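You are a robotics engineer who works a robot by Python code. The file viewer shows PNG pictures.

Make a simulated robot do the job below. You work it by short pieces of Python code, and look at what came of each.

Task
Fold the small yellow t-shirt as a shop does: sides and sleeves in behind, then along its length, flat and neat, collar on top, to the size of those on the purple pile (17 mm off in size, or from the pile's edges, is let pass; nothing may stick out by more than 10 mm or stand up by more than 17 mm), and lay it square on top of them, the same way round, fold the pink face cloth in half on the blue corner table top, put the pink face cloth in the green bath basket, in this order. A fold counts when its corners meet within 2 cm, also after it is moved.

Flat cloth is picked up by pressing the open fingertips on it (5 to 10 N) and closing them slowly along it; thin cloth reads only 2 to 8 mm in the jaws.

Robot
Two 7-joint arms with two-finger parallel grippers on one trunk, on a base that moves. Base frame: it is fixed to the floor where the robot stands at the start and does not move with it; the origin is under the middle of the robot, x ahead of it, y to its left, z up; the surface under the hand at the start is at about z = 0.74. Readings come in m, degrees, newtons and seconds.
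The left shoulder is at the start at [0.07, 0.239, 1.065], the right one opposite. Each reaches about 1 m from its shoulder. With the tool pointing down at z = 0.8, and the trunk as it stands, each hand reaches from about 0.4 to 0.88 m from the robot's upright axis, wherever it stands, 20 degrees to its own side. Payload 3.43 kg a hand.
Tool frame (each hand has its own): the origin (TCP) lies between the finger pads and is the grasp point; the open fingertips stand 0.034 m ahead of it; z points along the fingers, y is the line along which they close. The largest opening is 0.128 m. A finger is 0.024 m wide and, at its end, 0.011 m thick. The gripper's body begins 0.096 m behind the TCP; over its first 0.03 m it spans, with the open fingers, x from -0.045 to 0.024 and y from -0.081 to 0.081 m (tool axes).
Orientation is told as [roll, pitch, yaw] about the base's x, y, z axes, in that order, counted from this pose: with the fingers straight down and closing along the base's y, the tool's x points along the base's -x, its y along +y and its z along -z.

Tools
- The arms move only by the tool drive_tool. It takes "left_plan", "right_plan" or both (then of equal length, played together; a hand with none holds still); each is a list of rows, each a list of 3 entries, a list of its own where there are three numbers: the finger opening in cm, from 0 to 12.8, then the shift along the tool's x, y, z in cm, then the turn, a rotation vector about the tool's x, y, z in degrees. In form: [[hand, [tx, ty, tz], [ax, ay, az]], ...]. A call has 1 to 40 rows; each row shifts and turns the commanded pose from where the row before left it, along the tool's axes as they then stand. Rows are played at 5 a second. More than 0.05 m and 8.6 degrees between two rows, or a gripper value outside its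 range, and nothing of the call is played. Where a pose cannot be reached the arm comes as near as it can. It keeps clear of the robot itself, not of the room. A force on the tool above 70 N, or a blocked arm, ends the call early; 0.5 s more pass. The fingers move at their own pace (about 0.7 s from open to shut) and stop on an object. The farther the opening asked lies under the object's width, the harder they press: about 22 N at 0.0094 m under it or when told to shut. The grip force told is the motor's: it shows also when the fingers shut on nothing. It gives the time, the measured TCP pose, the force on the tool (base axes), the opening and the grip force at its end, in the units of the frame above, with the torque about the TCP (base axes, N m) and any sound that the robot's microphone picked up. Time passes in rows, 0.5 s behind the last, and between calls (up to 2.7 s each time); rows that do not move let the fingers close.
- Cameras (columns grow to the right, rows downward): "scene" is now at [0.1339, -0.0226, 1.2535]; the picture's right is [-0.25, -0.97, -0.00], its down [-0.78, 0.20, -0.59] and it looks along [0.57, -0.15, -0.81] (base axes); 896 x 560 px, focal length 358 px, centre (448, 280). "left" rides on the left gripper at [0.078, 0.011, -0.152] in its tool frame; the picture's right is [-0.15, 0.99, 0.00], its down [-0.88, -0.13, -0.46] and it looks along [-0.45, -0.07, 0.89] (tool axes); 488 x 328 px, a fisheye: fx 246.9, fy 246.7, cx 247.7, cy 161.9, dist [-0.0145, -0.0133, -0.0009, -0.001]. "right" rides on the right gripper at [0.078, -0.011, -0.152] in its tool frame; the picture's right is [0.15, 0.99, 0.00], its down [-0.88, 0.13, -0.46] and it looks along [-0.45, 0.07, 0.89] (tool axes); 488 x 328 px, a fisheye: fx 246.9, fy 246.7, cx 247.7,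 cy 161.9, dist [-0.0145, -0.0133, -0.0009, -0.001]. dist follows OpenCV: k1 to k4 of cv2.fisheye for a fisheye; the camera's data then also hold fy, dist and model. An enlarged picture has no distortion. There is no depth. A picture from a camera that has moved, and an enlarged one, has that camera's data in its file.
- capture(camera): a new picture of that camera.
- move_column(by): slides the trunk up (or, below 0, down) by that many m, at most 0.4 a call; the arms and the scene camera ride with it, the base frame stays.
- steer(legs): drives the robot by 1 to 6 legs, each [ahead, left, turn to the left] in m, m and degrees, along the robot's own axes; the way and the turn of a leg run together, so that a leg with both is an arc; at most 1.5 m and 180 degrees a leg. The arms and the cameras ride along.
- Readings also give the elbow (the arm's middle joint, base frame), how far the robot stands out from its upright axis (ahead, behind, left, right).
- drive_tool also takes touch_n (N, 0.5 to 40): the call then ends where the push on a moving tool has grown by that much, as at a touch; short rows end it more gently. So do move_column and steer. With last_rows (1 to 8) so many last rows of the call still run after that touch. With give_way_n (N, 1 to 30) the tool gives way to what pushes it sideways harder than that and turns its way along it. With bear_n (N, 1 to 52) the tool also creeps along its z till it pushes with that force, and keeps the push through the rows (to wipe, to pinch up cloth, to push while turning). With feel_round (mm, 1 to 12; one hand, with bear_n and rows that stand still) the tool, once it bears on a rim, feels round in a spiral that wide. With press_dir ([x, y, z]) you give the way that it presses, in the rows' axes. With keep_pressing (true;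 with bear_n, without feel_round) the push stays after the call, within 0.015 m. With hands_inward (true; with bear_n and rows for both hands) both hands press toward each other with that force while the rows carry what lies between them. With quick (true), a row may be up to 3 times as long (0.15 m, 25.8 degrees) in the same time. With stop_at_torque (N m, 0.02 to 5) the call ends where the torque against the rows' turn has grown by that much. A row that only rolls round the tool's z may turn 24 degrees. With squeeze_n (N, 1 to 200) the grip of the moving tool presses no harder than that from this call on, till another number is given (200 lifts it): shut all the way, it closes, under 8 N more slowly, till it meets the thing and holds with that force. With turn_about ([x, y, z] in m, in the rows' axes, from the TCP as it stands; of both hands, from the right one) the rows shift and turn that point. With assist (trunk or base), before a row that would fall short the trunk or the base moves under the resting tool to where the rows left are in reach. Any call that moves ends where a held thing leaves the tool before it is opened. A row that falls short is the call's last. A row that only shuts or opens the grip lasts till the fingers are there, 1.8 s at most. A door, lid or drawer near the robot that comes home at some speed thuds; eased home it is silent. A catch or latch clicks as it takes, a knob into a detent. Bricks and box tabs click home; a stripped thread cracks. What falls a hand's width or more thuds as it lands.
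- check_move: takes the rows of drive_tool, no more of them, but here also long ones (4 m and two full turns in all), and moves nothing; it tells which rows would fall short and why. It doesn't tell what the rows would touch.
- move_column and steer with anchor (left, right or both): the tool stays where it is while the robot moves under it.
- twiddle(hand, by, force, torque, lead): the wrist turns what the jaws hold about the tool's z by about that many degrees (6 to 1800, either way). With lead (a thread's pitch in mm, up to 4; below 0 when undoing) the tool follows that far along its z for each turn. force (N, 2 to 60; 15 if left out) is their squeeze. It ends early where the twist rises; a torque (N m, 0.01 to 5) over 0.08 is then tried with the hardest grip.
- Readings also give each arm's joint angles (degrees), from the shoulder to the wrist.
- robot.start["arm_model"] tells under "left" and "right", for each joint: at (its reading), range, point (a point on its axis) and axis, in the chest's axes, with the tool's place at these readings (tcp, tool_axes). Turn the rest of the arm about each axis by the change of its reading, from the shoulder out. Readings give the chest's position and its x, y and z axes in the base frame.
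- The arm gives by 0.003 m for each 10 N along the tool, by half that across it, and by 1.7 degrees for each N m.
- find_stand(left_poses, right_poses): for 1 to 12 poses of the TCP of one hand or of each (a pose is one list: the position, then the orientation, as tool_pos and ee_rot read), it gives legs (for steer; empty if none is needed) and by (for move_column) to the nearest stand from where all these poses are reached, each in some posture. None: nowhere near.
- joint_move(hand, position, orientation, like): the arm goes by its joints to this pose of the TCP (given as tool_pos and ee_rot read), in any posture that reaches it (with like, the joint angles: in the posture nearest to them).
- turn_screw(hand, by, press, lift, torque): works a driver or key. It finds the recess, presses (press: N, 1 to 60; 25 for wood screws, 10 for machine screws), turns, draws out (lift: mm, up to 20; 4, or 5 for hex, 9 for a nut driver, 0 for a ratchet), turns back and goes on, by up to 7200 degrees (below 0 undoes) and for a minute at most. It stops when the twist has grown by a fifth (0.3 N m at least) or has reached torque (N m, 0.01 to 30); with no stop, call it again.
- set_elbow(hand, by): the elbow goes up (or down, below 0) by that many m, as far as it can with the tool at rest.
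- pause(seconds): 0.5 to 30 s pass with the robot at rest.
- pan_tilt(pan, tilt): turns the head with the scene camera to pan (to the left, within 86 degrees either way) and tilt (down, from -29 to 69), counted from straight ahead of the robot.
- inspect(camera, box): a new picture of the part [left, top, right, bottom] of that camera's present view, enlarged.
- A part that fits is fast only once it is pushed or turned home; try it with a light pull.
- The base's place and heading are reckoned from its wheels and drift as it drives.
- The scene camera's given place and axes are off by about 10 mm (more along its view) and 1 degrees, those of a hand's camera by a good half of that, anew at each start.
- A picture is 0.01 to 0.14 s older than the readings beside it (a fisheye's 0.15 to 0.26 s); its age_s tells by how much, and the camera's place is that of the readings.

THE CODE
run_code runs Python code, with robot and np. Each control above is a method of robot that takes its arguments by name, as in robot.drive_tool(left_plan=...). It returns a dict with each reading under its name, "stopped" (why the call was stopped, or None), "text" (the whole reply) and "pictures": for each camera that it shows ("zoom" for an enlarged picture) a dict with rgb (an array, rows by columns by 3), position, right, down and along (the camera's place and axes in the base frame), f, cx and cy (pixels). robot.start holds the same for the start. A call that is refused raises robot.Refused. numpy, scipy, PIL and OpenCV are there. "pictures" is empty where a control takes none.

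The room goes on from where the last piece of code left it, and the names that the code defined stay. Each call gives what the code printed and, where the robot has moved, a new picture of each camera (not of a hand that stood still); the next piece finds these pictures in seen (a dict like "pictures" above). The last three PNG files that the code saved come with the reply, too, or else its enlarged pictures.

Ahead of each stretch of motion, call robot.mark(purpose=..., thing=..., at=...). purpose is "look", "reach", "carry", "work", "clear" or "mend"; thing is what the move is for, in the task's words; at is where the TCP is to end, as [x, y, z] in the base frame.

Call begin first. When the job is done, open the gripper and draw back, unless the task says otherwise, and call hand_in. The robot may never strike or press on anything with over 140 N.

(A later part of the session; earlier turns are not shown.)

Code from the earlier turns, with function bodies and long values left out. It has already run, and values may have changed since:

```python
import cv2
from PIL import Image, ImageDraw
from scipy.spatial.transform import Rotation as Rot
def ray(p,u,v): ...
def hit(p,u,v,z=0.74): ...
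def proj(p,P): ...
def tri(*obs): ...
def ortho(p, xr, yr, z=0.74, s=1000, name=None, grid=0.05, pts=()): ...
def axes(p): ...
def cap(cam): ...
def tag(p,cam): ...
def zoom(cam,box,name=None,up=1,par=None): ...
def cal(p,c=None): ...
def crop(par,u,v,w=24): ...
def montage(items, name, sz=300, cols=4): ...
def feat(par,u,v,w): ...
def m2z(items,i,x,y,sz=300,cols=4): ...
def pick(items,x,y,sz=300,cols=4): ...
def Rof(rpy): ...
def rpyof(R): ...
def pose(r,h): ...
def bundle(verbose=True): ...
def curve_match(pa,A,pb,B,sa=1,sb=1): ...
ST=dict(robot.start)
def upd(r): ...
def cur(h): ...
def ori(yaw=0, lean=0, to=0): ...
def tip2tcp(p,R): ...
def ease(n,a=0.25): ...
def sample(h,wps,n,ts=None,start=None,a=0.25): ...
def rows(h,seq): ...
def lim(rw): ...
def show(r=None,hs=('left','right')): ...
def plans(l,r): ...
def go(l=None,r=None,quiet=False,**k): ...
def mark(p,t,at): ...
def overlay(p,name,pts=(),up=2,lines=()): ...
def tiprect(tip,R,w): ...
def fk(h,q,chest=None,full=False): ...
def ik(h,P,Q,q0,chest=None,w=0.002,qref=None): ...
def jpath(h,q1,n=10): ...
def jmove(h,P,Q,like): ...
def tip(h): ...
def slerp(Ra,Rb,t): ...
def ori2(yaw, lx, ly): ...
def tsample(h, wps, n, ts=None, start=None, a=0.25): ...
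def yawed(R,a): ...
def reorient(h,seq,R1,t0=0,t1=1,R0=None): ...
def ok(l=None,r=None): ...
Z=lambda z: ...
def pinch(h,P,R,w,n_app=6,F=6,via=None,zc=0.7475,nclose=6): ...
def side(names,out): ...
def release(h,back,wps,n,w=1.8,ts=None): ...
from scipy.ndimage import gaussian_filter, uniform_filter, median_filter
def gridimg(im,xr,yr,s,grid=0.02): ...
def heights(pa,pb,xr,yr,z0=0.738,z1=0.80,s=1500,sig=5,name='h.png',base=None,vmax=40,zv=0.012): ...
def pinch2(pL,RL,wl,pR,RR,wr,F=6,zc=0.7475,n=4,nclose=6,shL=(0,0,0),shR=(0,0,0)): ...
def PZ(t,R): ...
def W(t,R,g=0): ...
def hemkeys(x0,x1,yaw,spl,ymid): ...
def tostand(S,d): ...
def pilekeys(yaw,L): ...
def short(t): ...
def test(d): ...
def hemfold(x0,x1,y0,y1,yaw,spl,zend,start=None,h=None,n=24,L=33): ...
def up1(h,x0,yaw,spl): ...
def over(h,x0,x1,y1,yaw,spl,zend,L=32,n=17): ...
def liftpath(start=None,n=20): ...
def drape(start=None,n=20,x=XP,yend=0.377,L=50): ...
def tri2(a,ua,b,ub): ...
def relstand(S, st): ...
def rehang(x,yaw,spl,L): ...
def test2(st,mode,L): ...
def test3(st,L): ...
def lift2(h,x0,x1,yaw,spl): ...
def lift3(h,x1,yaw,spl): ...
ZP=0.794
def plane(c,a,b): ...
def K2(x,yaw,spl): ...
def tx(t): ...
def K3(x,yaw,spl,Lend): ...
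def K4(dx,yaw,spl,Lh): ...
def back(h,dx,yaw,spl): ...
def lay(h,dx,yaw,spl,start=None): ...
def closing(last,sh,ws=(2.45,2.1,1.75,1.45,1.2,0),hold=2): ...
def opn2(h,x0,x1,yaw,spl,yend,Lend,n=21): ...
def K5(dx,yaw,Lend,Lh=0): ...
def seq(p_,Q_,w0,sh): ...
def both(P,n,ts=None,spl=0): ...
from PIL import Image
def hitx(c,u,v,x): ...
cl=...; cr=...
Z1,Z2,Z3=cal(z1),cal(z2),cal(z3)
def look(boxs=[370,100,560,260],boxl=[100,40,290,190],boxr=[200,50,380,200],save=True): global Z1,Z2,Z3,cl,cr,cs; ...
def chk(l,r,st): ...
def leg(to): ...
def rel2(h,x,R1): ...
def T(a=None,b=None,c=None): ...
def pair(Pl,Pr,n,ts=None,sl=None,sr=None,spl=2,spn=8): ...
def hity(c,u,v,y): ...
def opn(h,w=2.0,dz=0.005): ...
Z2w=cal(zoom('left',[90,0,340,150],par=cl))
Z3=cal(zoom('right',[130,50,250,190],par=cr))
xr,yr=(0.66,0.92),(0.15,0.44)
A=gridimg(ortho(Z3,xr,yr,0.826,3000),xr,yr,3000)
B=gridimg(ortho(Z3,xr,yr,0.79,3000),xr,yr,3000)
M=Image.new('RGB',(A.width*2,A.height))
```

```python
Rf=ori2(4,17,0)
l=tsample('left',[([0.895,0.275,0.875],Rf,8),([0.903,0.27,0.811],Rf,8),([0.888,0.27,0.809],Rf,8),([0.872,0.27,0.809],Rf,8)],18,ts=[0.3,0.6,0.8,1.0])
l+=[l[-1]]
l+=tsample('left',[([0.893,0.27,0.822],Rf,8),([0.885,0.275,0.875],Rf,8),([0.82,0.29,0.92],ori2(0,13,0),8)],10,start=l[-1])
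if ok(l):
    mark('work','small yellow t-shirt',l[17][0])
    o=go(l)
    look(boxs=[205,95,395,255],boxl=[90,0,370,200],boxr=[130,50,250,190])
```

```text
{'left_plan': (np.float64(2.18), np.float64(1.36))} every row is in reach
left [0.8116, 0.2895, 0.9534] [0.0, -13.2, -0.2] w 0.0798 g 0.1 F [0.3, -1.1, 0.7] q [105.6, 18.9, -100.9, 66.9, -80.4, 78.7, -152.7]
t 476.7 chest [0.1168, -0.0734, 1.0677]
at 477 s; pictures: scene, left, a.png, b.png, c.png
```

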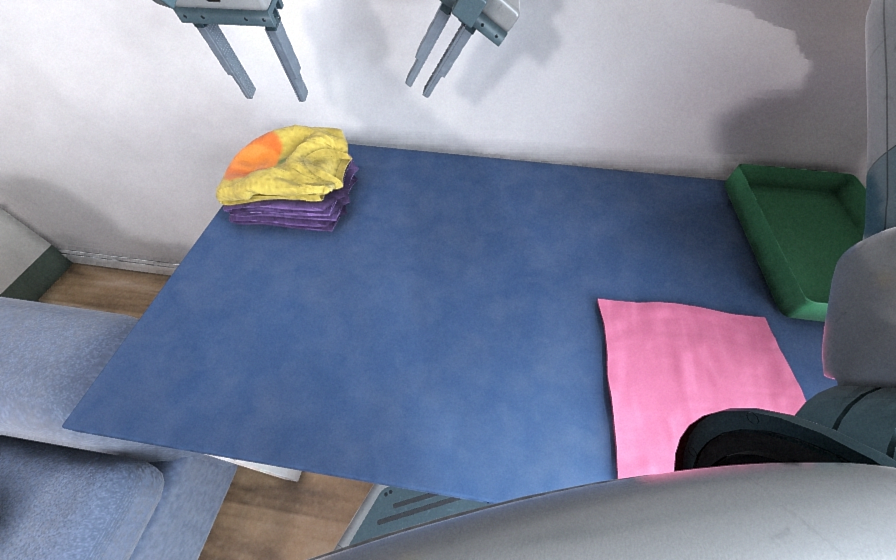

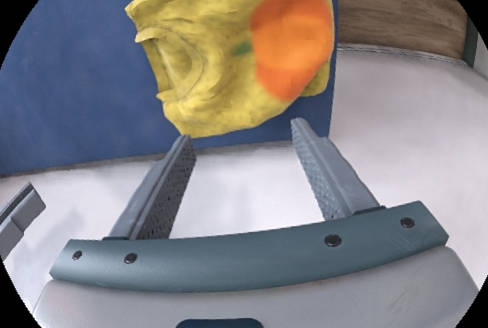

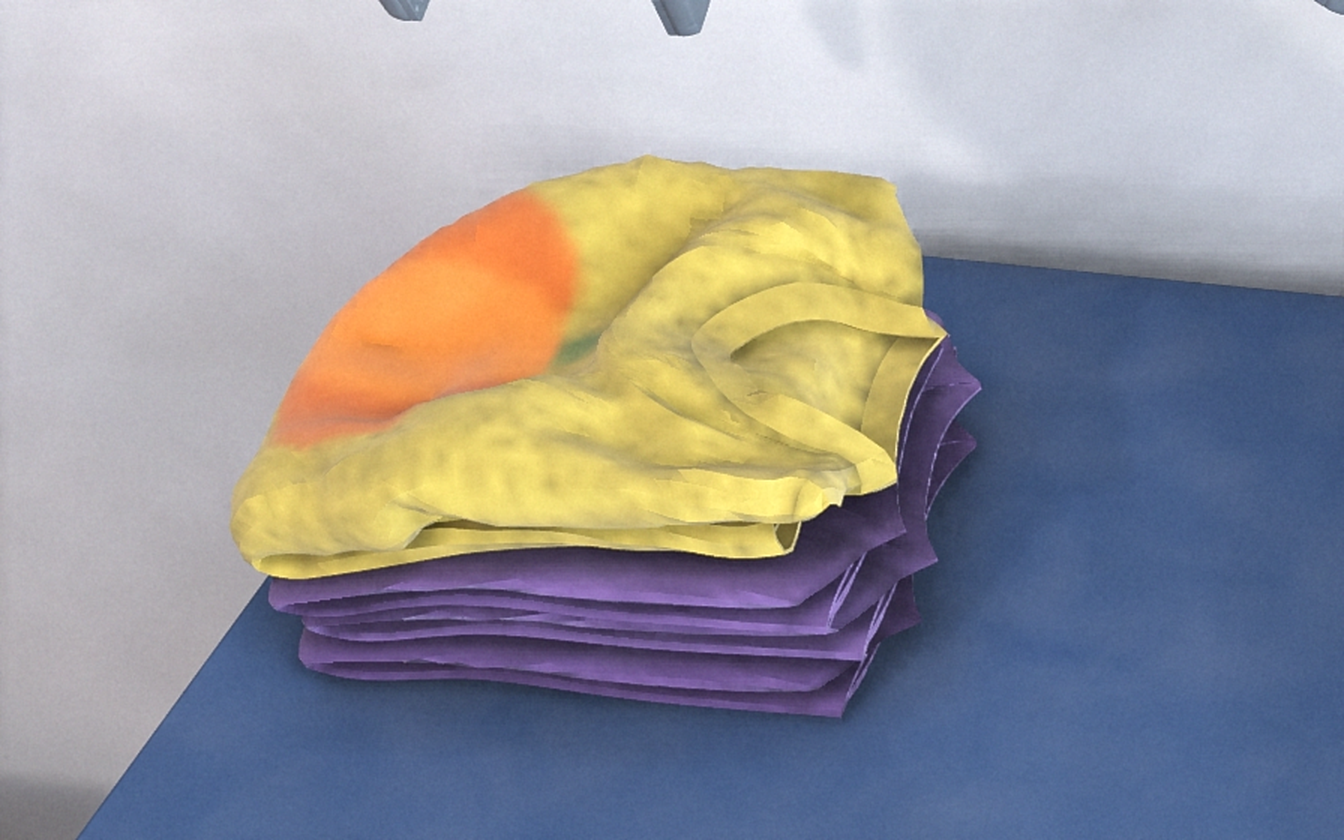

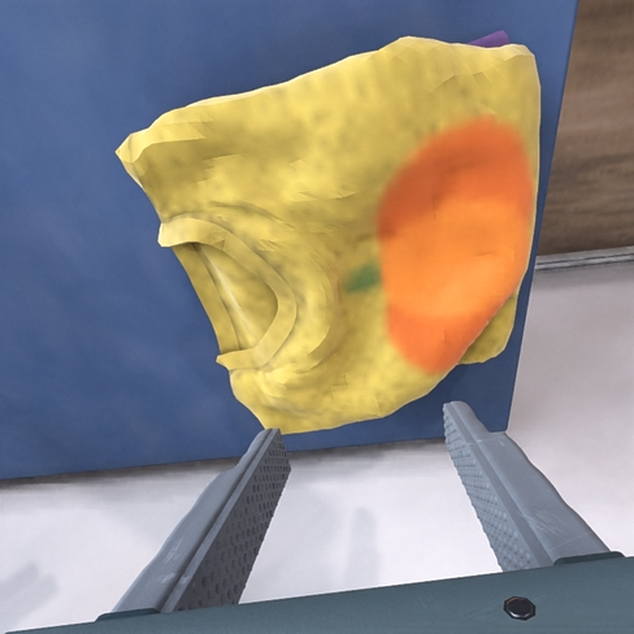

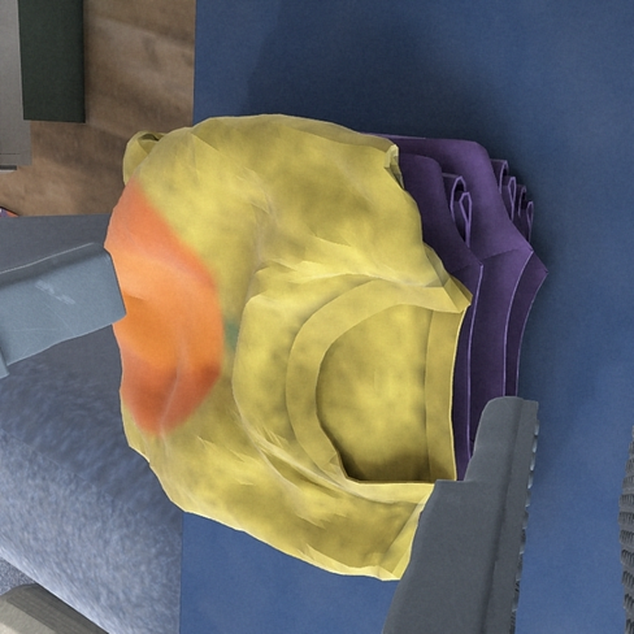

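```python
def boxfor(c,xr=(0.665,0.89),yr=(0.17,0.42),zs=(0.79,0.85)):
    uv=proj(cal(c),np.array([[x,y,z] for x in xr for y in yr for z in zs]));h,w=c['rgb'].shape[:2]
    return [max(0,uv[:,0].min()),max(0,uv[:,1].min()),min(w,uv[:,0].max()),min(h,uv[:,1].max())]
def shot(cam,n=3,**k):
    c=cap(cam);b=boxfor(c,**k);zs=[zoom(cam,b,par=c) for _ in range(n)]
    z=dict(zs[0]);z['rgb']=np.mean([q['rgb'] for q in zs],0).astype(np.float32);return cal(z)
def sgm(C,P1=0.03,P2=0.9):
    D=C.shape[0];S=np.zeros_like(C)
    for ax in (1,2):
        for sg in (1,-1):
            A=np.moveaxis(C,ax,0)[::sg];L=np.empty_like(A);L[0]=A[0]
            for i in range(1,len(A)):
                p=L[i-1];m=p.min(0,keepdims=True);b=np.minimum(p,m+P2)
                for k_ in (1,2,3):
                    b[k_:]=np.minimum(b[k_:],p[:-k_]+P1*k_**1.5);b[:-k_]=np.minimum(b[:-k_],p[k_:]+P1*k_**1.5)
                L[i]=A[i]+b-m
            S+=np.moveaxis(L[::sg],0,ax)
    return S
def surf(V,xr=(0.66,0.90),yr=(0.16,0.43),z0=0.785,z1=0.865,s=1000,name='a.png',ref=0,base=None,vmax=60):
    base=ZP if base is None else base
    Hh=int(round((xr[1]-xr[0])*s));Ww=int(round((yr[1]-yr[0])*s))
    X=np.repeat((xr[1]-(np.arange(Hh)+.5)/s)[:,None],Ww,1);Y=np.repeat((yr[1]-(np.arange(Ww)+.5)/s)[None],Hh,0)
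    def warp(p,Zs,X=X,Y=Y):
        uv=proj(p,np.stack([X,Y,Zs],-1)).astype(np.float32);return cv2.remap(p['rgb'].astype(np.float32),uv[...,0]-.5,uv[...,1]-.5,cv2.INTER_LINEAR)
    def prep(im):
        yel=((im[...,0]>1.25*im[...,2])&(im[...,0]>60)).astype(np.float32)
        g=np.log(im[...,0]+im[...,1]+16);w=gaussian_filter(yel,4)+1e-3
        g=(gaussian_filter(g*yel,0.8)/(gaussian_filter(yel,0.8)+1e-3)-gaussian_filter(g*yel,4)/w)*yel
        return np.clip(g,-0.04,0.04),yel
    def cost(Zs,sig):
        F=[prep(warp(p,Zs)) for p in V];c=0;n=0
        for i in range(len(V)):
            for j in range(i+1,len(V)):
                (a,ma),(b,mb)=F[i],F[j];m=ma*mb
                c=c+m*gaussian_filter(a*b,sig)/np.sqrt(gaussian_filter(a*a,sig)*gaussian_filter(b*b,sig)+1e-11);n+=1
        return -c/n
    zs_=np.arange(z0,z1,0.001);C=np.array([cost(np.full(X.shape,z),2.5) for z in zs_],np.float32)
    H=zs_[sgm(C).argmin(0)]
    for it in range(2):
        H0=gaussian_filter(median_filter(H,9),4);ds=np.arange(-0.008,0.0081,0.001)
        C=np.array([cost(H0+d,3.5) for d in ds],np.float32);k_=sgm(C,0.05,0.8).argmin(0);H=H0+ds[k_];cf=-np.take_along_axis(C,k_[None],0)[0]
    H=gaussian_filter(median_filter(H,5),1);cf=gaussian_filter(cf,2)
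    m=np.min([prep(warp(p,H))[1] for p in V[:2]],0)>0
    u=3;up=lambda A:cv2.resize(A.astype(np.float32),None,fx=u,fy=u,interpolation=cv2.INTER_LINEAR)
    A=gridimg(np.clip(warp(V[ref],up(H),up(X),up(Y)),0,255).astype(np.uint8),xr,yr,u*s)
    col=cv2.applyColorMap(np.clip((up(H)-base)*1000/vmax*255,0,255).astype(np.uint8),cv2.COLORMAP_TURBO)[...,::-1].copy()
    col[up(cf)<0.15]//=3;col[up(m)<0.5]=30
    B=gridimg(col,xr,yr,u*s);D=ImageDraw.Draw(B)
    for i in range(5,Hh,15):
        for j in range(5,Ww,15):
            if m[i,j] and cf[i,j]>0.15: D.text((u*j-6,u*i-5),'%d'%round((H[i,j]-base)*1000),fill=(255,255,255),stroke_width=1,stroke_fill=(0,0,0))
    M=Image.new('RGB',(A.width+B.width,A.height));M.paste(A,(0,0));M.paste(B,(A.width,0));M.save(name)
    g=m&(cf>0.15);print('height pct 5/25/50/75/95/99.5',np.percentile((H[g]-base)*1000,[5,25,50,75,95,99.5]).round(0),'cover',g.sum())
    return H,cf,m
V=[shot('left'),shot('scene'),shot('right')]
H,cf,m=surf(V)
Z3=V[2];xr,yr=(0.66,0.92),(0.15,0.44)
gridimg(np.clip(ortho(Z3,xr,yr,0.826,3000),0,255).astype(np.uint8),xr,yr,3000).save('b.png')
```

```text
height pct 5/25/50/75/95/99.5 [-2. 19. 31. 40. 47. 54.] cover 37486
at 477 s; pictures: a.png, b.png
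```

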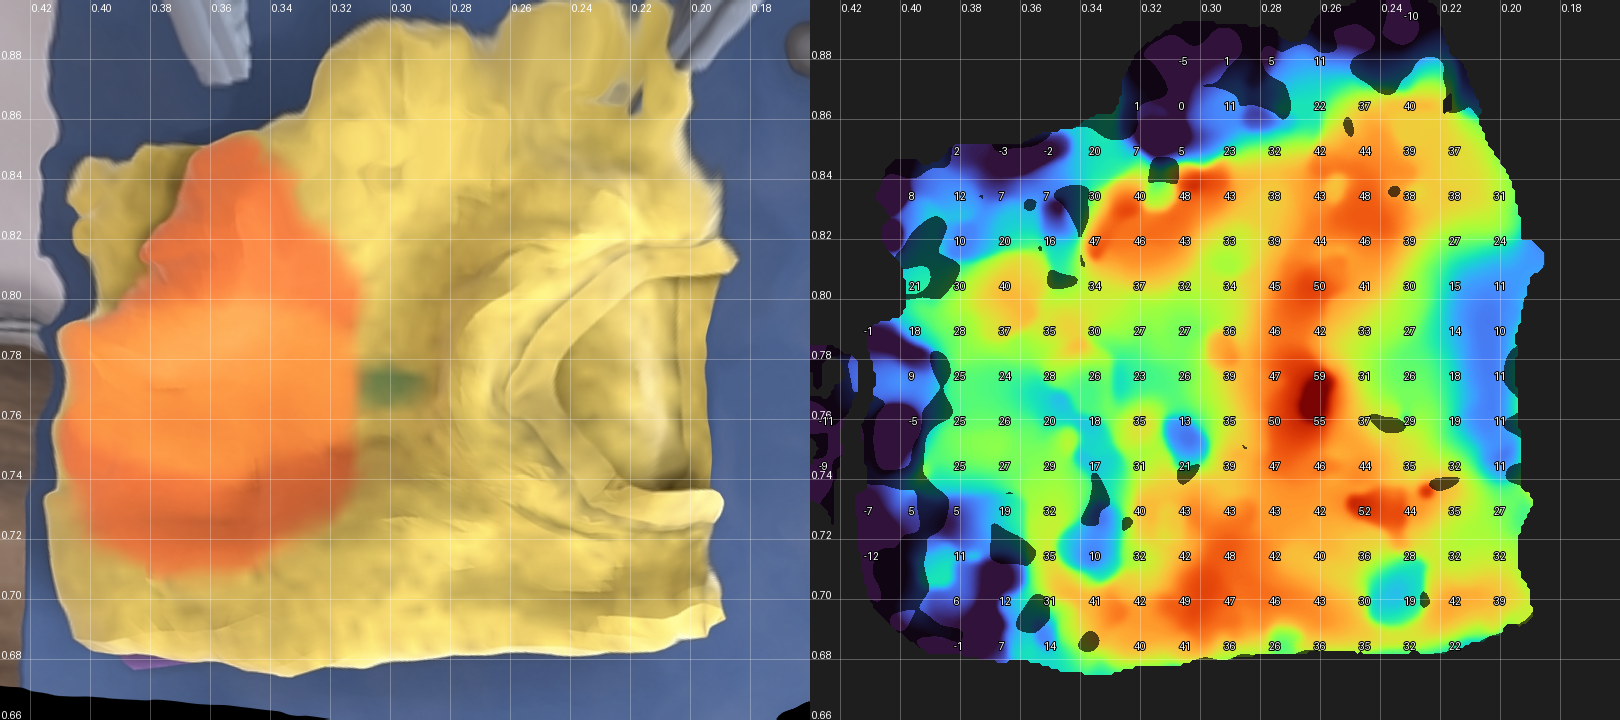

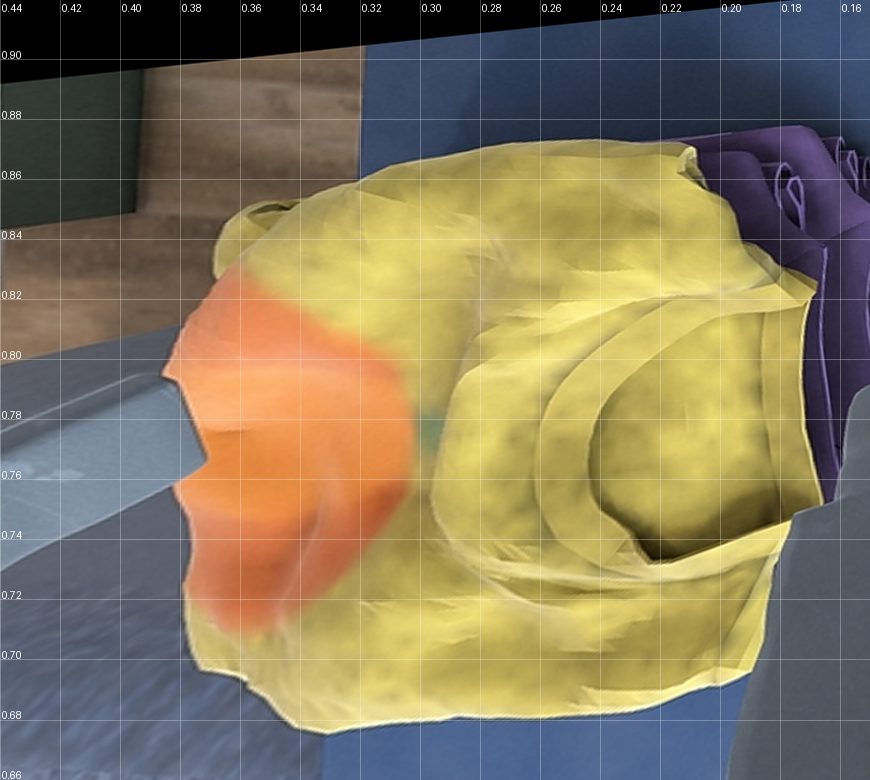

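```python
def bar(xt,y,zp,lean=85.5,yaw=90,w=12.8):
    # pose whose lower finger's outer tip corner is at (xt,y,zp)
    R=ori2(yaw,lean,0);dn=R[:,1]*np.sign(-R[2,1])
    return (np.array([xt,y,zp])-dn*(w/200+0.011),R,w)
for yaw in (90,-90):
    t_,R_,w_=bar(0.865,0.335,0.86,yaw=yaw)
    l=tsample('left',[(t_,R_,w_)],18)
    l+=tsample('left',[bar(0.865,0.335,0.80,yaw=yaw),bar(0.865,0.21,0.80,yaw=yaw)],12,start=l[-1])
    print(yaw,t_.round(3),ok(l))
print(ST['left_elbow'],ST['left_joint angles'])
```

```text
{'left_plan': (np.float64(2.64), np.float64(7.49))} left hand would fall short: row 28, 29, 30 (row 28: the arm would meet the robot's body; short by 0.02 m and 0.0 degrees; another posture of the arm reaches the last pose; with assist the robot looks for a place from which the rows are in reach)
90 [0.871 0.335 0.935] False
{'left_plan': (np.float64(2.64), np.float64(7.48))} left hand would fall short: row 14, 15, 16, 17, 19, 20, 21, 23 (row 14: joint 5 at its end (1 is at the shoulder); short by 0.005 m and 8.0 degrees; another posture of the arm reaches the last pose; with assist the robot looks for a place from which the rows are in reach)
-90 [0.871 0.335 0.935] False
[0.438, 0.413, 1.174] [105.6, 18.9, -100.9, 66.9, -80.4, 78.7, -152.7]
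at 477 s; pictures: scene
```

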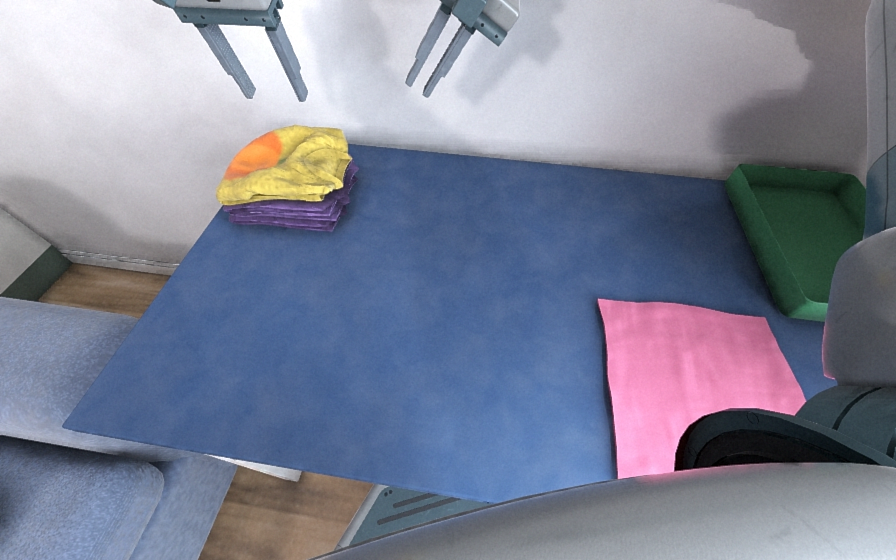

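```python
def bar(xt,y,zp,lean=85.5,yaw=90,w=12.8,hd=0):
    # lower finger's outer face: tip at x=xt, crossing x=0.775 at y; heading hd about z
    Rz=Rot.from_euler('z',hd,degrees=True).as_matrix();R=Rz@ori2(yaw,lean,0);dn=R[:,1]*np.sign(-R[2,1])
    return (np.array([xt,y+(xt-0.775)*np.tan(np.radians(hd)),zp])-dn*(w/200+0.011),R,w)
for hd in (0,-4,-8,-12):
    l=tsample('left',[bar(0.865,0.335,0.86)],18)
    l+=tsample('left',[bar(0.865,0.335,0.80),bar(0.865,0.30,0.80,hd=hd/3),bar(0.865,0.27,0.80,hd=hd/2),bar(0.865,0.24,0.80,hd=hd),bar(0.865,0.215,0.80,hd=hd)],15,ts=[.2,.4,.6,.8,1],start=l[-1],a=0.01)
    print(hd,tx(robot.check_move(**plans(l))['text']))
o=robot.check_move(**plans(l,tsample('right',[([0.78,-0.15,0.97],ori2(-180,0,10),2)],len(l))));print(o['text'])
l=tsample('left',[bar(0.865,0.335,0.86)],18);l+=tsample('left',[bar(0.865,0.335,0.80),bar(0.865,0.21,0.80)],12,start=l[-1])
o=robot.check_move(**plans(l,tsample('right',[([0.78,-0.15,0.97],ori2(-180,0,10),2)],len(l))));print(o['text'])
```

```text
Traceback (most recent call last):
  File "code207", line 9, in <module>
    print(hd,tx(robot.check_move(**plans(l))['text']))
                                   ~~~~~^^^
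TypeError: plans() missing 1 required positional argument: 'r'
at 477 s; pictures: none, as the robot has not moved
```

```python
for hd in (0,-4,-8,-12):
    l=tsample('left',[bar(0.865,0.335,0.86)],18)
    l+=tsample('left',[bar(0.865,0.335,0.80),bar(0.865,0.30,0.80,hd=hd/3),bar(0.865,0.27,0.80,hd=hd/2),bar(0.865,0.24,0.80,hd=hd),bar(0.865,0.215,0.80,hd=hd)],15,ts=[.2,.4,.6,.8,1],start=l[-1],a=0.01)
    print(hd,tx(robot.check_move(**plans(l,None))['text']))
l=tsample('left',[bar(0.865,0.335,0.86)],18);l+=tsample('left',[bar(0.865,0.335,0.80),bar(0.865,0.21,0.80)],12,start=l[-1])
o=robot.check_move(**plans(l,tsample('right',[([0.78,-0.15,0.97],ori2(-180,0,10),2)],len(l))));print(o['text'])
```

```text
0 left hand would fall short: row 29, 30, 31, 32, 33 (row 29: the arm would meet the robot's body; short by 0.01 m and 0.0 degrees
-4 every row is in reach
-8 every row is in reach
-12 every row is in reach
left hand would fall short: row 28, 29, 30 (row 28: the arm would meet the robot's body; short by 0.02 m and 0.0 degrees; another posture of the arm reaches the last pose; with assist the robot looks for a place from which the rows are in reach)
at 477 s; pictures: scene
```

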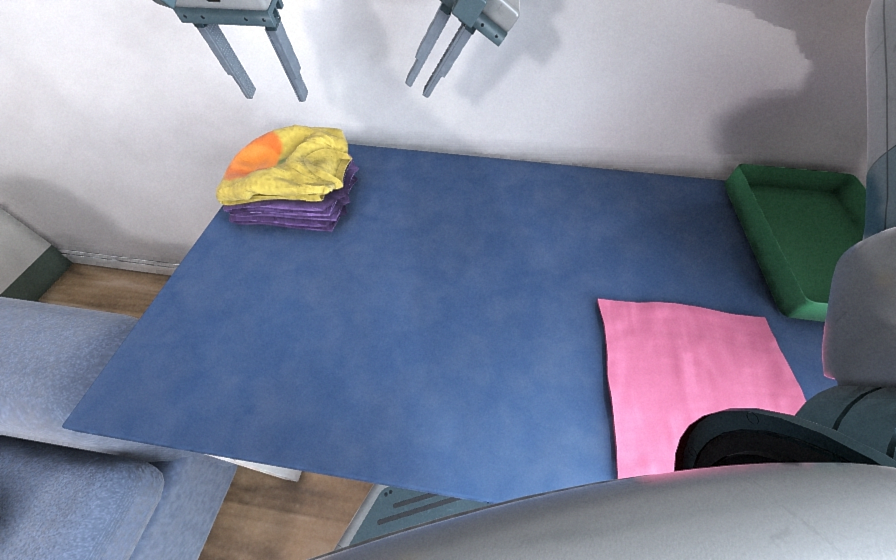

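```python
def B(y,zp,hd=-2,xt=0.85): return bar(xt,y,zp,lean=87,hd=hd)
l=tsample('left',[B(0.33,0.866)],17)
low=[min((p+0.034*R[:,2]+s_*R[:,1]*(g/200+0.011))[2] for s_ in(1,-1)) for p,R,g in l];print(np.round(low,3))
if ok(l):
    mark('work','small yellow t-shirt',tip2tcp(*B(0.33,0.81)[:2]))
    o=go(l)
    print(ST['left_elbow'])
    look(boxs=[205,60,395,255],boxl=[90,0,400,230],boxr=[100,20,300,220])
```

```text
[0.919 0.918 0.915 0.911 0.906 0.901 0.896 0.891 0.886 0.881 0.877 0.873 0.87  0.868 0.867 0.866 0.866]
{'left_plan': (np.float64(0.45), np.float64(7.91))} every row is in reach
STOPPED stopped in row 17 (left hand): the arm was blocked (forearm on something outside); the commanded pose is now the measured one
left [0.8191, 0.3286, 0.9472] [-86.1, -1.7, 86.7] w 0.1255 g 0.1 F [2.1, -0.3, 2.4] q [44.3, 29.4, -36.4, 105.0, -163.7, 40.7, -59.8]
t 480.8 chest [0.1155, -0.0749, 1.0673]
[0.3, 0.453, 0.812]
at 481 s; pictures: scene, left, a.png, b.png, c.png
```

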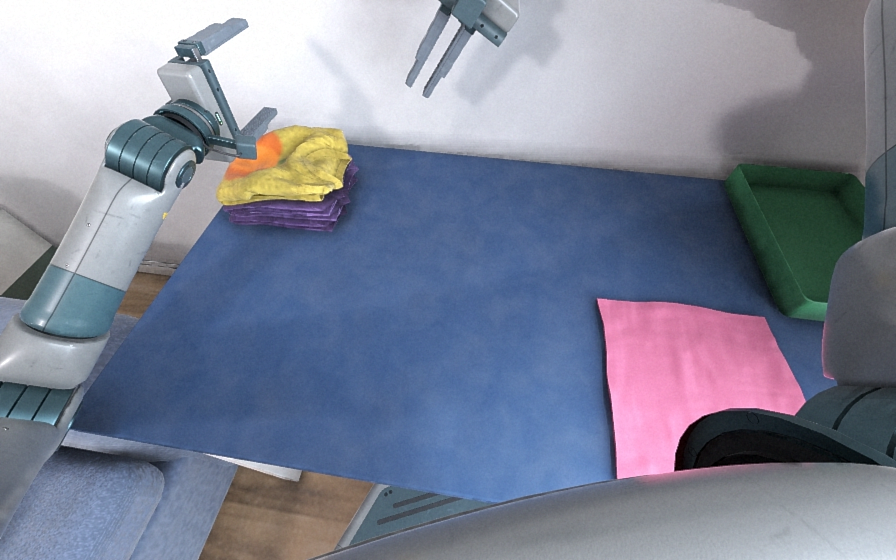

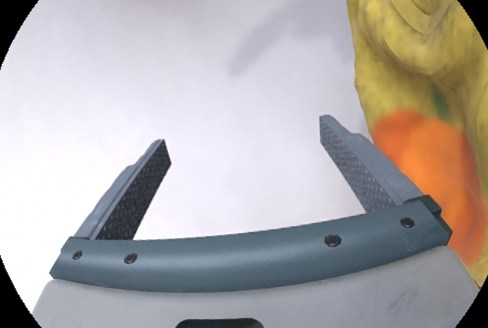

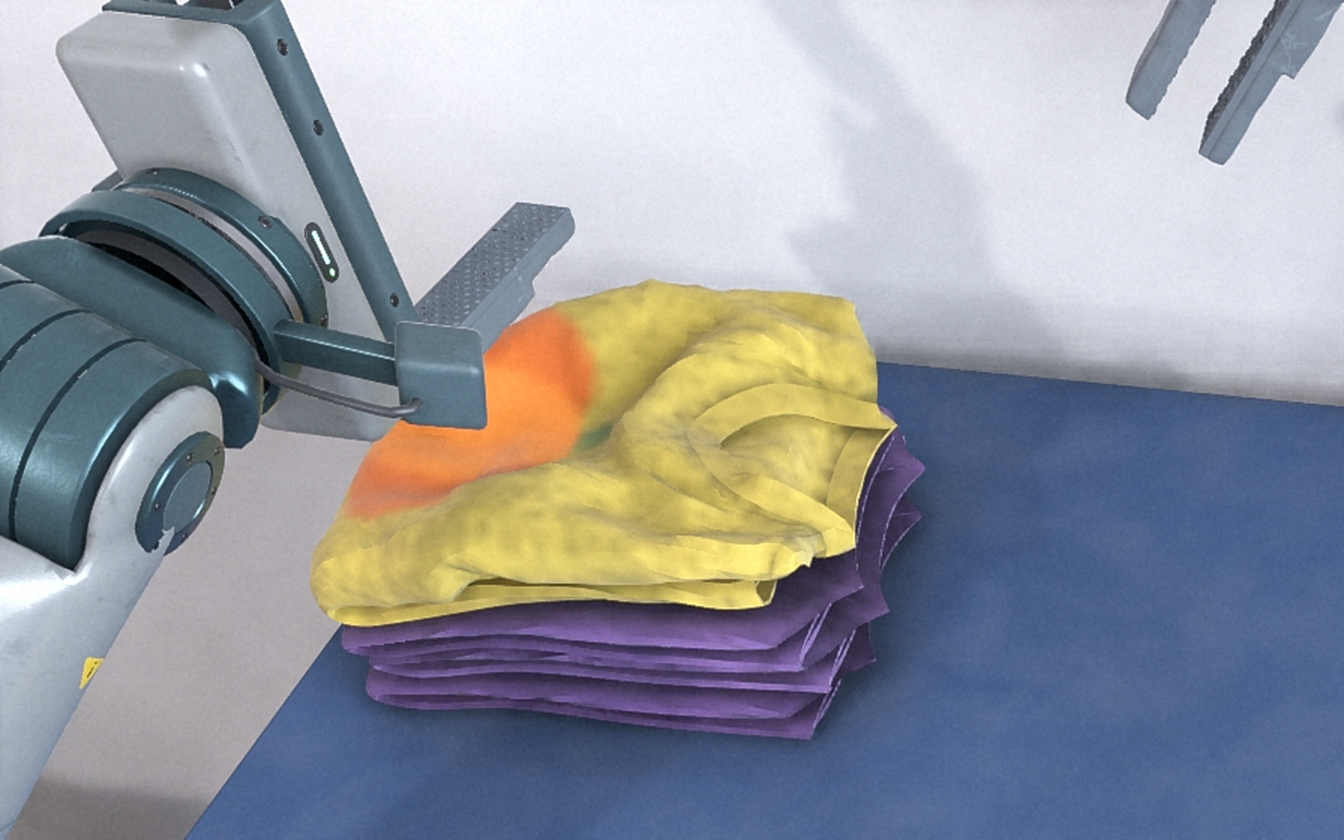

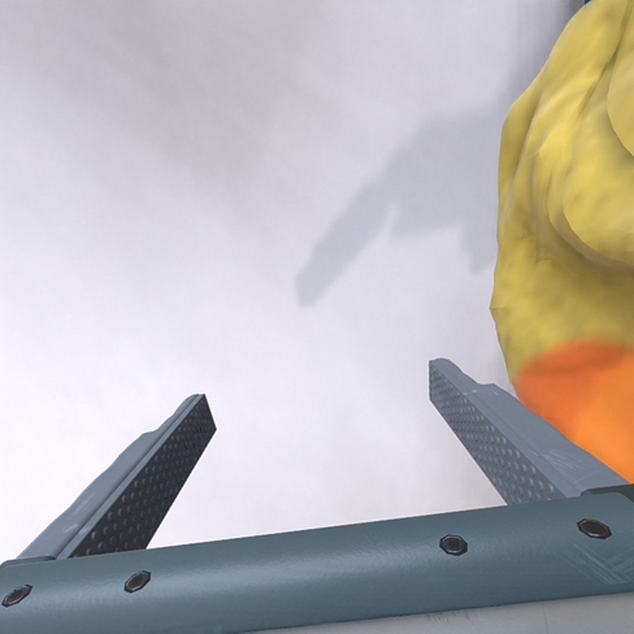

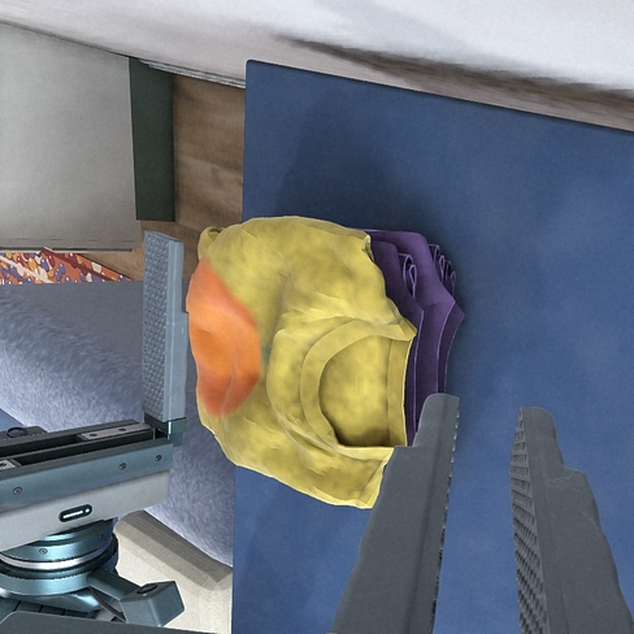

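```python
print(o['text'][:600])
mark('mend','left forearm off the table corner',cur('left')[0])
o=upd(robot.set_elbow(hand='left',by=0.25));show(o);print(ST['left_elbow']);print(o['text'][:400])
print([(j['range']) for j in robot.start['arm_model']['left']['joints']] if 'joints' in robot.start['arm_model']['left'] else robot.start['arm_model']['left'])
```

```text
time: 480.8
left_tool_pos: [0.8191, 0.3286, 0.9472]
left_ee_rot: [-86.1, -1.7, 86.7]
left_contact_force: [2.1, -0.3, 2.4]
left_ft_torque: [0.1, 0.5, 0.08]
left_gripper_width: 0.1255
left_grasp_force: 0.1
left_joint angles: [44.3, 29.4, -36.4, 105.0, -163.7, 40.7, -59.8]
left_elbow: [0.3, 0.453, 0.812]
right_tool_pos: [0.8282, 0.031, 0.9689]
right_ee_rot: [-32.0, 2.0, 179.2]
right_contact_force: [2.0, 1.7, 0.5]
right_ft_torque: [-0.35, 0.34, 0.19]
right_gripper_width: 0.0198
right_grasp_force: 0.1
right_joint angles: [112.1, 38.3, -109.7, 89.0, -60.5, 55.0, 62.6]
right_elbow: [0.654, -0.39, 1.1
left [0.8191, 0.3287, 0.9471] [-86.1, -1.6, 86.7] w 0.1255 g 0.2 F [1.9, -0.5, 2.1] q [44.4, 29.4, -36.4, 105.0, -163.7, 40.7, -59.9]
right [0.8282, 0.0313, 0.9695] [-32.0, 2.0, 179.2] w 0.0198 g 0.0 F [2.1, 1.6, 0.5] q [112.2, 38.3, -109.6, 88.9, -60.5, 55.0, 62.6]
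t 481.2 chest [0.1155, -0.0748, 1.0674]
[0.3, 0.453, 0.812]
time: 481.2
left_tool_pos: [0.8191, 0.3287, 0.9471]
left_ee_rot: [-86.1, -1.6, 86.7]
left_contact_force: [1.9, -0.5, 2.1]
left_ft_torque: [0.1, 0.45, 0.14]
left_gripper_width: 0.1255
left_grasp_force: 0.2
left_joint angles: [44.4, 29.4, -36.4, 105.0, -163.7, 40.7, -59.9]
left_elbow: [0.3, 0.453, 0.812]
left hand out of reach, approached as far as the arm can: row 1
right_tool_pos: [0.8282, 0.0313,
{'at': [118.16, 15.16, -92.94, 82.9, -63.61, 97.64, -111.18], 'range': [[-66.0, 170.0], [-23.0, 147.0], [-147.0, 147.0], [2.0, 144.0], [-164.0, 164.0], [-115.0, 115.0], [-172.0, 172.0]], 'point': [[0.0663, 0.1649, 0.0003], [0.0663, 0.241, 0.0002], [0.1755, 0.2747, 0.0591], [0.4385, 0.3219, 0.1991], [0.5035, 0.2348, 0.2283], [0.5853, 0.0233, 0.2595], [0.5856, 0.0232, 0.2045]], 'axis': [[0.0, -1.0, 0.0015], [-0.475, 0.0013, 0.88], [-0.8494, -0.2622, -0.458], [0.4625, 0.0482, -0.8853], [-0.3573, 0.924, -0.1363], [0.9325, 0.3612, 0.0047], [-0.0057, 0.0015, 1.0]], 'slides': [False, False, False, False, False, False, False], 'tcp': [0.5866, 0.0229, 0.0235], 'tool_axes': [[-1.0, 0.0, -0.0057], [0.0, 1.0, -0.0015], [0.0057, -0.0015, -1.0]]}
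at 481 s; pictures: scene
```

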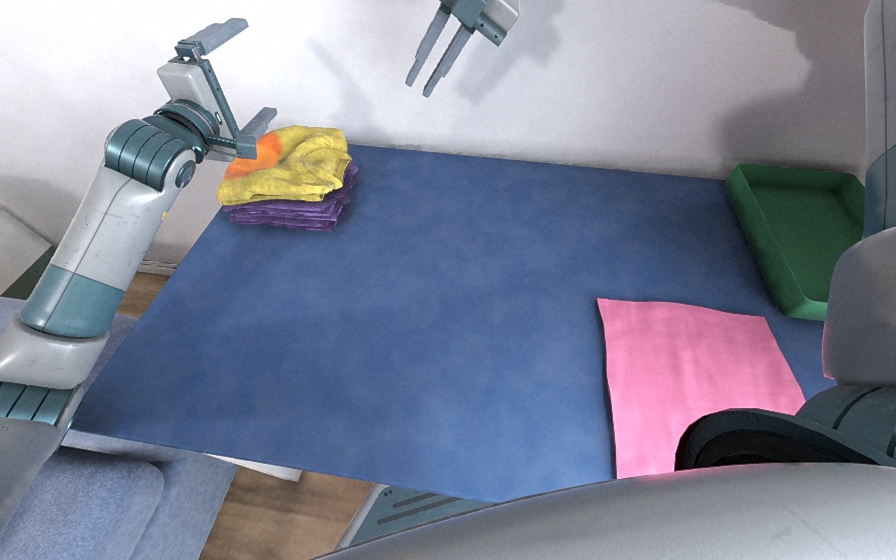

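```python
l=tsample('left',[([0.84,0.335,0.985],ori2(70,68,0),11),([0.79,0.36,0.995],ori2(35,42,0),7)],11)
if ok(l):
    mark('mend','left forearm off the table corner',l[-1][0])
    o=go(l);print(ST['left_elbow'])
```

```text
{'left_plan': (np.float64(1.69), np.float64(7.63))} every row is in reach
left [0.7679, 0.3607, 1.0206] [-27.4, -33.1, 43.3] w 0.0698 g 0.1 F [1.3, -1.3, 1.5] q [83.5, 37.5, -58.8, 97.7, -116.7, 82.9, -111.3]
t 484.3 chest [0.1163, -0.0729, 1.0675]
[0.351, 0.52, 1.044]
at 484 s; pictures: scene, left
```

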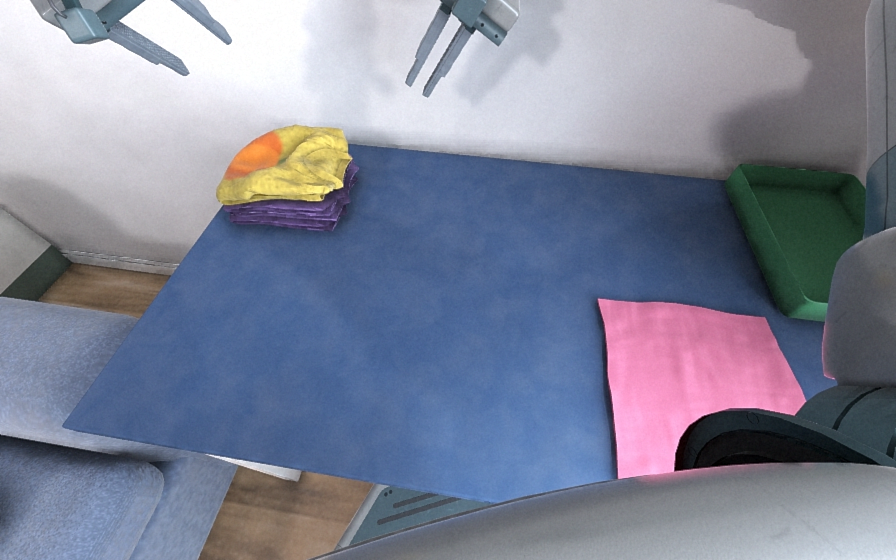

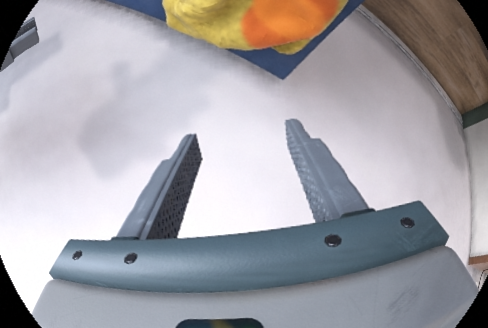

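```python
AM=robot.start['arm_model']
def FK(h,q):
    m=AM[h];T=np.eye(4);pts=[]
    for i in range(7):
        a=np.array(m['axis'][i]);a=a/np.linalg.norm(a);p=np.array(m['point'][i]);pts.append(T[:3,:3]@p+T[:3,3])
        Ri=Rot.from_rotvec(a*np.radians(q[i]-m['at'][i])).as_matrix();Ti=np.eye(4);Ti[:3,:3]=Ri;Ti[:3,3]=p-Ri@p;T=T@Ti
    C=np.array(ST['chest axes']).T;c=np.array(ST['chest position'])
    return c+C@(T[:3,:3]@np.array(m['tcp'])+T[:3,3]),C@T[:3,:3]@np.array(m['tool_axes']).T,np.array([c+C@p for p in pts])
def simik(h,S,q=None):
    q=np.array(q if q is not None else ST[h+'_joint angles'],float);rg=np.array(AM[h]['range']);out=[]
    for p,R,g in S:
        for it in range(12):
            p0,R0,_=FK(h,q);e=np.r_[p-p0,0.25*Rot.from_matrix(R@R0.T).as_rotvec()]
            if np.linalg.norm(e)<2e-4: break
            J=np.zeros((6,7))
            for i in range(7):
                d=q.copy();d[i]+=0.05;p1,R1,_=FK(h,d);J[:,i]=np.r_[p1-p0,0.25*Rot.from_matrix(R1@R0.T).as_rotvec()]/0.05
            act=np.ones(7,bool)
            for _ in range(3):
                Ja=J*act;dq=Ja.T@np.linalg.solve(Ja@Ja.T+1e-8*np.eye(6),e);bad=((q+dq>rg[:,1])|(q+dq<rg[:,0]))&act
                if not bad.any(): break
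                act&=~bad
            q=np.clip(q+np.clip(dq,-10,10),rg[:,0],rg[:,1])
        out.append((q.copy(),FK(h,q)[2],np.linalg.norm(e)))
    return out
for h in('left','right'):
    p,R,pts=FK(h,ST[h+'_joint angles']);print(h,p.round(3),ST[h+'_tool_pos'],pts[3].round(3),ST[h+'_elbow'],np.degrees(Rot.from_matrix(R.T@cur(h)[1]).magnitude()).round(1))
print('earlier lean72 elbow',FK('right',[72.3,30.4,-81.6,77,-48.9,25.7,28.9])[2][[3,5]].round(3))
def BY(x,yt,zp,lean=86,spl=0,w=12.8):
    R=ori2(-180,spl,lean);dn=R[:,1]*np.sign(-R[2,1]);return (np.array([x,yt,zp])-dn*(w/200+0.011),R,w)
r=tsample('right',[BY(0.84,0.20,0.875,lean=65,w=8),BY(0.842,0.345,0.865)],14)
r+=tsample('right',[BY(0.842,0.345,0.80),BY(0.77,0.345,0.80),BY(0.70,0.345,0.80)],15,start=r[-1])
for i,(q,pts,e) in enumerate(simik('right',r)):
    if i%3==2 or i==len(r)-1: print(i,q.round(0),'elbow',pts[3].round(3),'wrist',pts[5].round(3),round(e,4))
print(tx(robot.check_move(**plans(None,r))['text']));print(AM['right']['range'])
```

```text
left [0.764 0.361 1.023] [0.7679, 0.3607, 1.0206] [0.351 0.522 1.043] [0.351, 0.52, 1.044] 0.3
right [0.825 0.033 0.973] [0.8282, 0.0328, 0.9695] [ 0.654 -0.388  1.193] [0.654, -0.391, 1.192] 0.4
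earlier lean72 elbow [[ 0.671 -0.327  0.955]
 [ 0.837 -0.034  0.922]]
2 [ 107.   38. -106.   87.  -59.   48.   59.] elbow [ 0.665 -0.38   1.161] wrist [ 0.826 -0.083  1.137] 0.0
5 [ 96.  35. -99.  84. -55.  36.  52.] elbow [ 0.68  -0.354  1.103] wrist [ 0.835 -0.054  1.078] 0.0
8 [ 84.  29. -87.  77. -49.  29.  40.] elbow [ 0.686 -0.308  1.03 ] wrist [ 0.841 -0.007  1.019] 0.0
11 [ 74.  18. -73.  67. -45.  27.  25.] elbow [ 0.673 -0.235  0.959] wrist [0.842 0.058 0.972] 0.0
14 [ 70.  14. -68.  62. -43.  29.  18.] elbow [ 0.662 -0.205  0.935] wrist [0.842 0.081 0.952] 0.0001
17 [ 65.  12. -65.  58. -43.  31.  12.] elbow [ 0.649 -0.197  0.904] wrist [0.842 0.081 0.902] 0.0
20 [ 64.  13. -67.  63. -44.  27.  14.] elbow [ 0.647 -0.208  0.895] wrist [0.822 0.081 0.894] 0.0
23 [ 65.  18. -75.  78. -47.  15.  22.] elbow [ 0.653 -0.239  0.898] wrist [0.761 0.081 0.894] 0.0
26 [ 68.  20. -83.  87. -48.   4.  27.] elbow [ 0.661 -0.252  0.917] wrist [0.714 0.081 0.894] 0.0
28 [ 69.  20. -86.  90. -47.   1.  28.] elbow [ 0.664 -0.254  0.925] wrist [0.7   0.081 0.894] 0.0001
every row is in reach
[[-66.0, 170.0], [-23.0, 147.0], [-147.0, 147.0], [2.0, 144.0], [-164.0, 164.0], [-115.0, 115.0], [-172.0, 172.0]]
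at 484 s; pictures: scene
```

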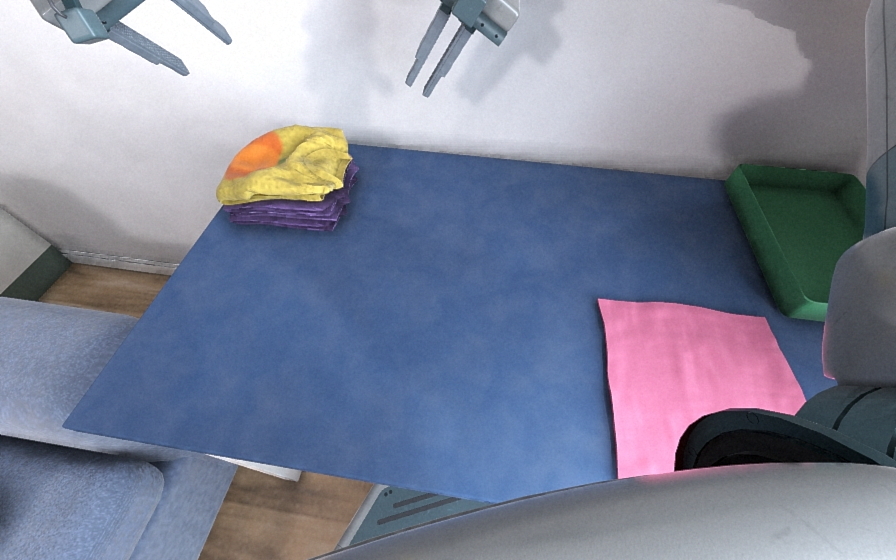

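```python
def BY(x,yt,zp,lean=86.5,spl=0,w=12.8):
    R=Rot.from_euler('z',-spl,degrees=True).as_matrix()@ori2(-180,0,lean);dn=R[:,1]*np.sign(-R[2,1]);return (np.array([x,yt,zp])-dn*(w/200+0.011),R,w)
r=tsample('right',[BY(0.835,0.19,0.88,lean=62,w=8),BY(0.835,0.345,0.862,spl=-4)],16,ts=[0.52,1])
l=tsample('left',[([0.69,0.42,1.02],ori2(0,26,0),3)],16)
print(np.round([min((p+0.034*R[:,2]+s_*R[:,1]*(g/200+0.011))[2] for s_ in(1,-1)) for p,R,g in r],3))
print([x[1][3].round(2) for x in simik('left',l)][-1],[x[1][3].round(2) for x in simik('right',r)][-1])
if ok(l,r):
    mark('work','small yellow t-shirt',tip2tcp(*BY(0.835,0.345,0.81,spl=-4)[:2]))
    o=go(l,r);print(ST['left_elbow'],ST['right_elbow'])
    if not o['stopped'] and ST['right_elbow'][2]>0.90:
        F0=np.array(ST['right_contact_force'])
        r=tsample('right',[BY(0.831,0.345,0.795,spl=-4)],12,a=0.01)
        o=go(None,r,touch_n=8);print(ST['right_elbow'],F0)
        p,R=cur('right');print('bar z',(tip('right')+R[:,1]*np.sign(-R[2,1])*(ST['right_gripper_width']/2+0.011)).round(4))
        look(boxs=[205,60,395,255],boxl=[110,0,330,170],boxr=[100,20,400,280])
```

```text
[0.927 0.923 0.917 0.909 0.902 0.894 0.888 0.882 0.876 0.872 0.869 0.866 0.864 0.862 0.862 0.862]
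[0.31 0.55 1.09] [ 0.66 -0.2   0.94]
{'left_plan': (np.float64(0.88), np.float64(2.93)), 'right_plan': (np.float64(2.27), np.float64(4.43))} every row is in reach
left [0.6757, 0.4208, 1.0504] [0.1, -26.0, -0.3] w 0.031 g 0.0 F [0.7, -0.5, 1.1] q [92.1, 44.7, -61.2, 95.8, -99.1, 97.3, -151.9]
right [0.8368, 0.3151, 0.9387] [-86.4, -0.2, -176.1] w 0.1263 g 0.0 F [3.9, 3.3, 2.0] q [70.0, 13.0, -65.6, 59.9, -42.2, 34.2, 16.3]
t 488.9 chest [0.1161, -0.0718, 1.0674]
[0.306, 0.548, 1.096] [0.661, -0.202, 0.936]
right [0.8332, 0.3149, 0.8724] [-86.5, 0.3, -176.0] w 0.1273 g 0.1 F [4.8, 2.5, 4.8] q [64.1, 10.8, -62.7, 55.6, -41.8, 36.7, 7.8]
t 492.3 chest [0.1158, -0.072, 1.0675]
[0.643, -0.193, 0.895] [3.9 3.3 2. ]
bar z [0.8316 0.3442 0.7958]
at 492 s; pictures: scene, right, left, a.png, b.png, c.png
```

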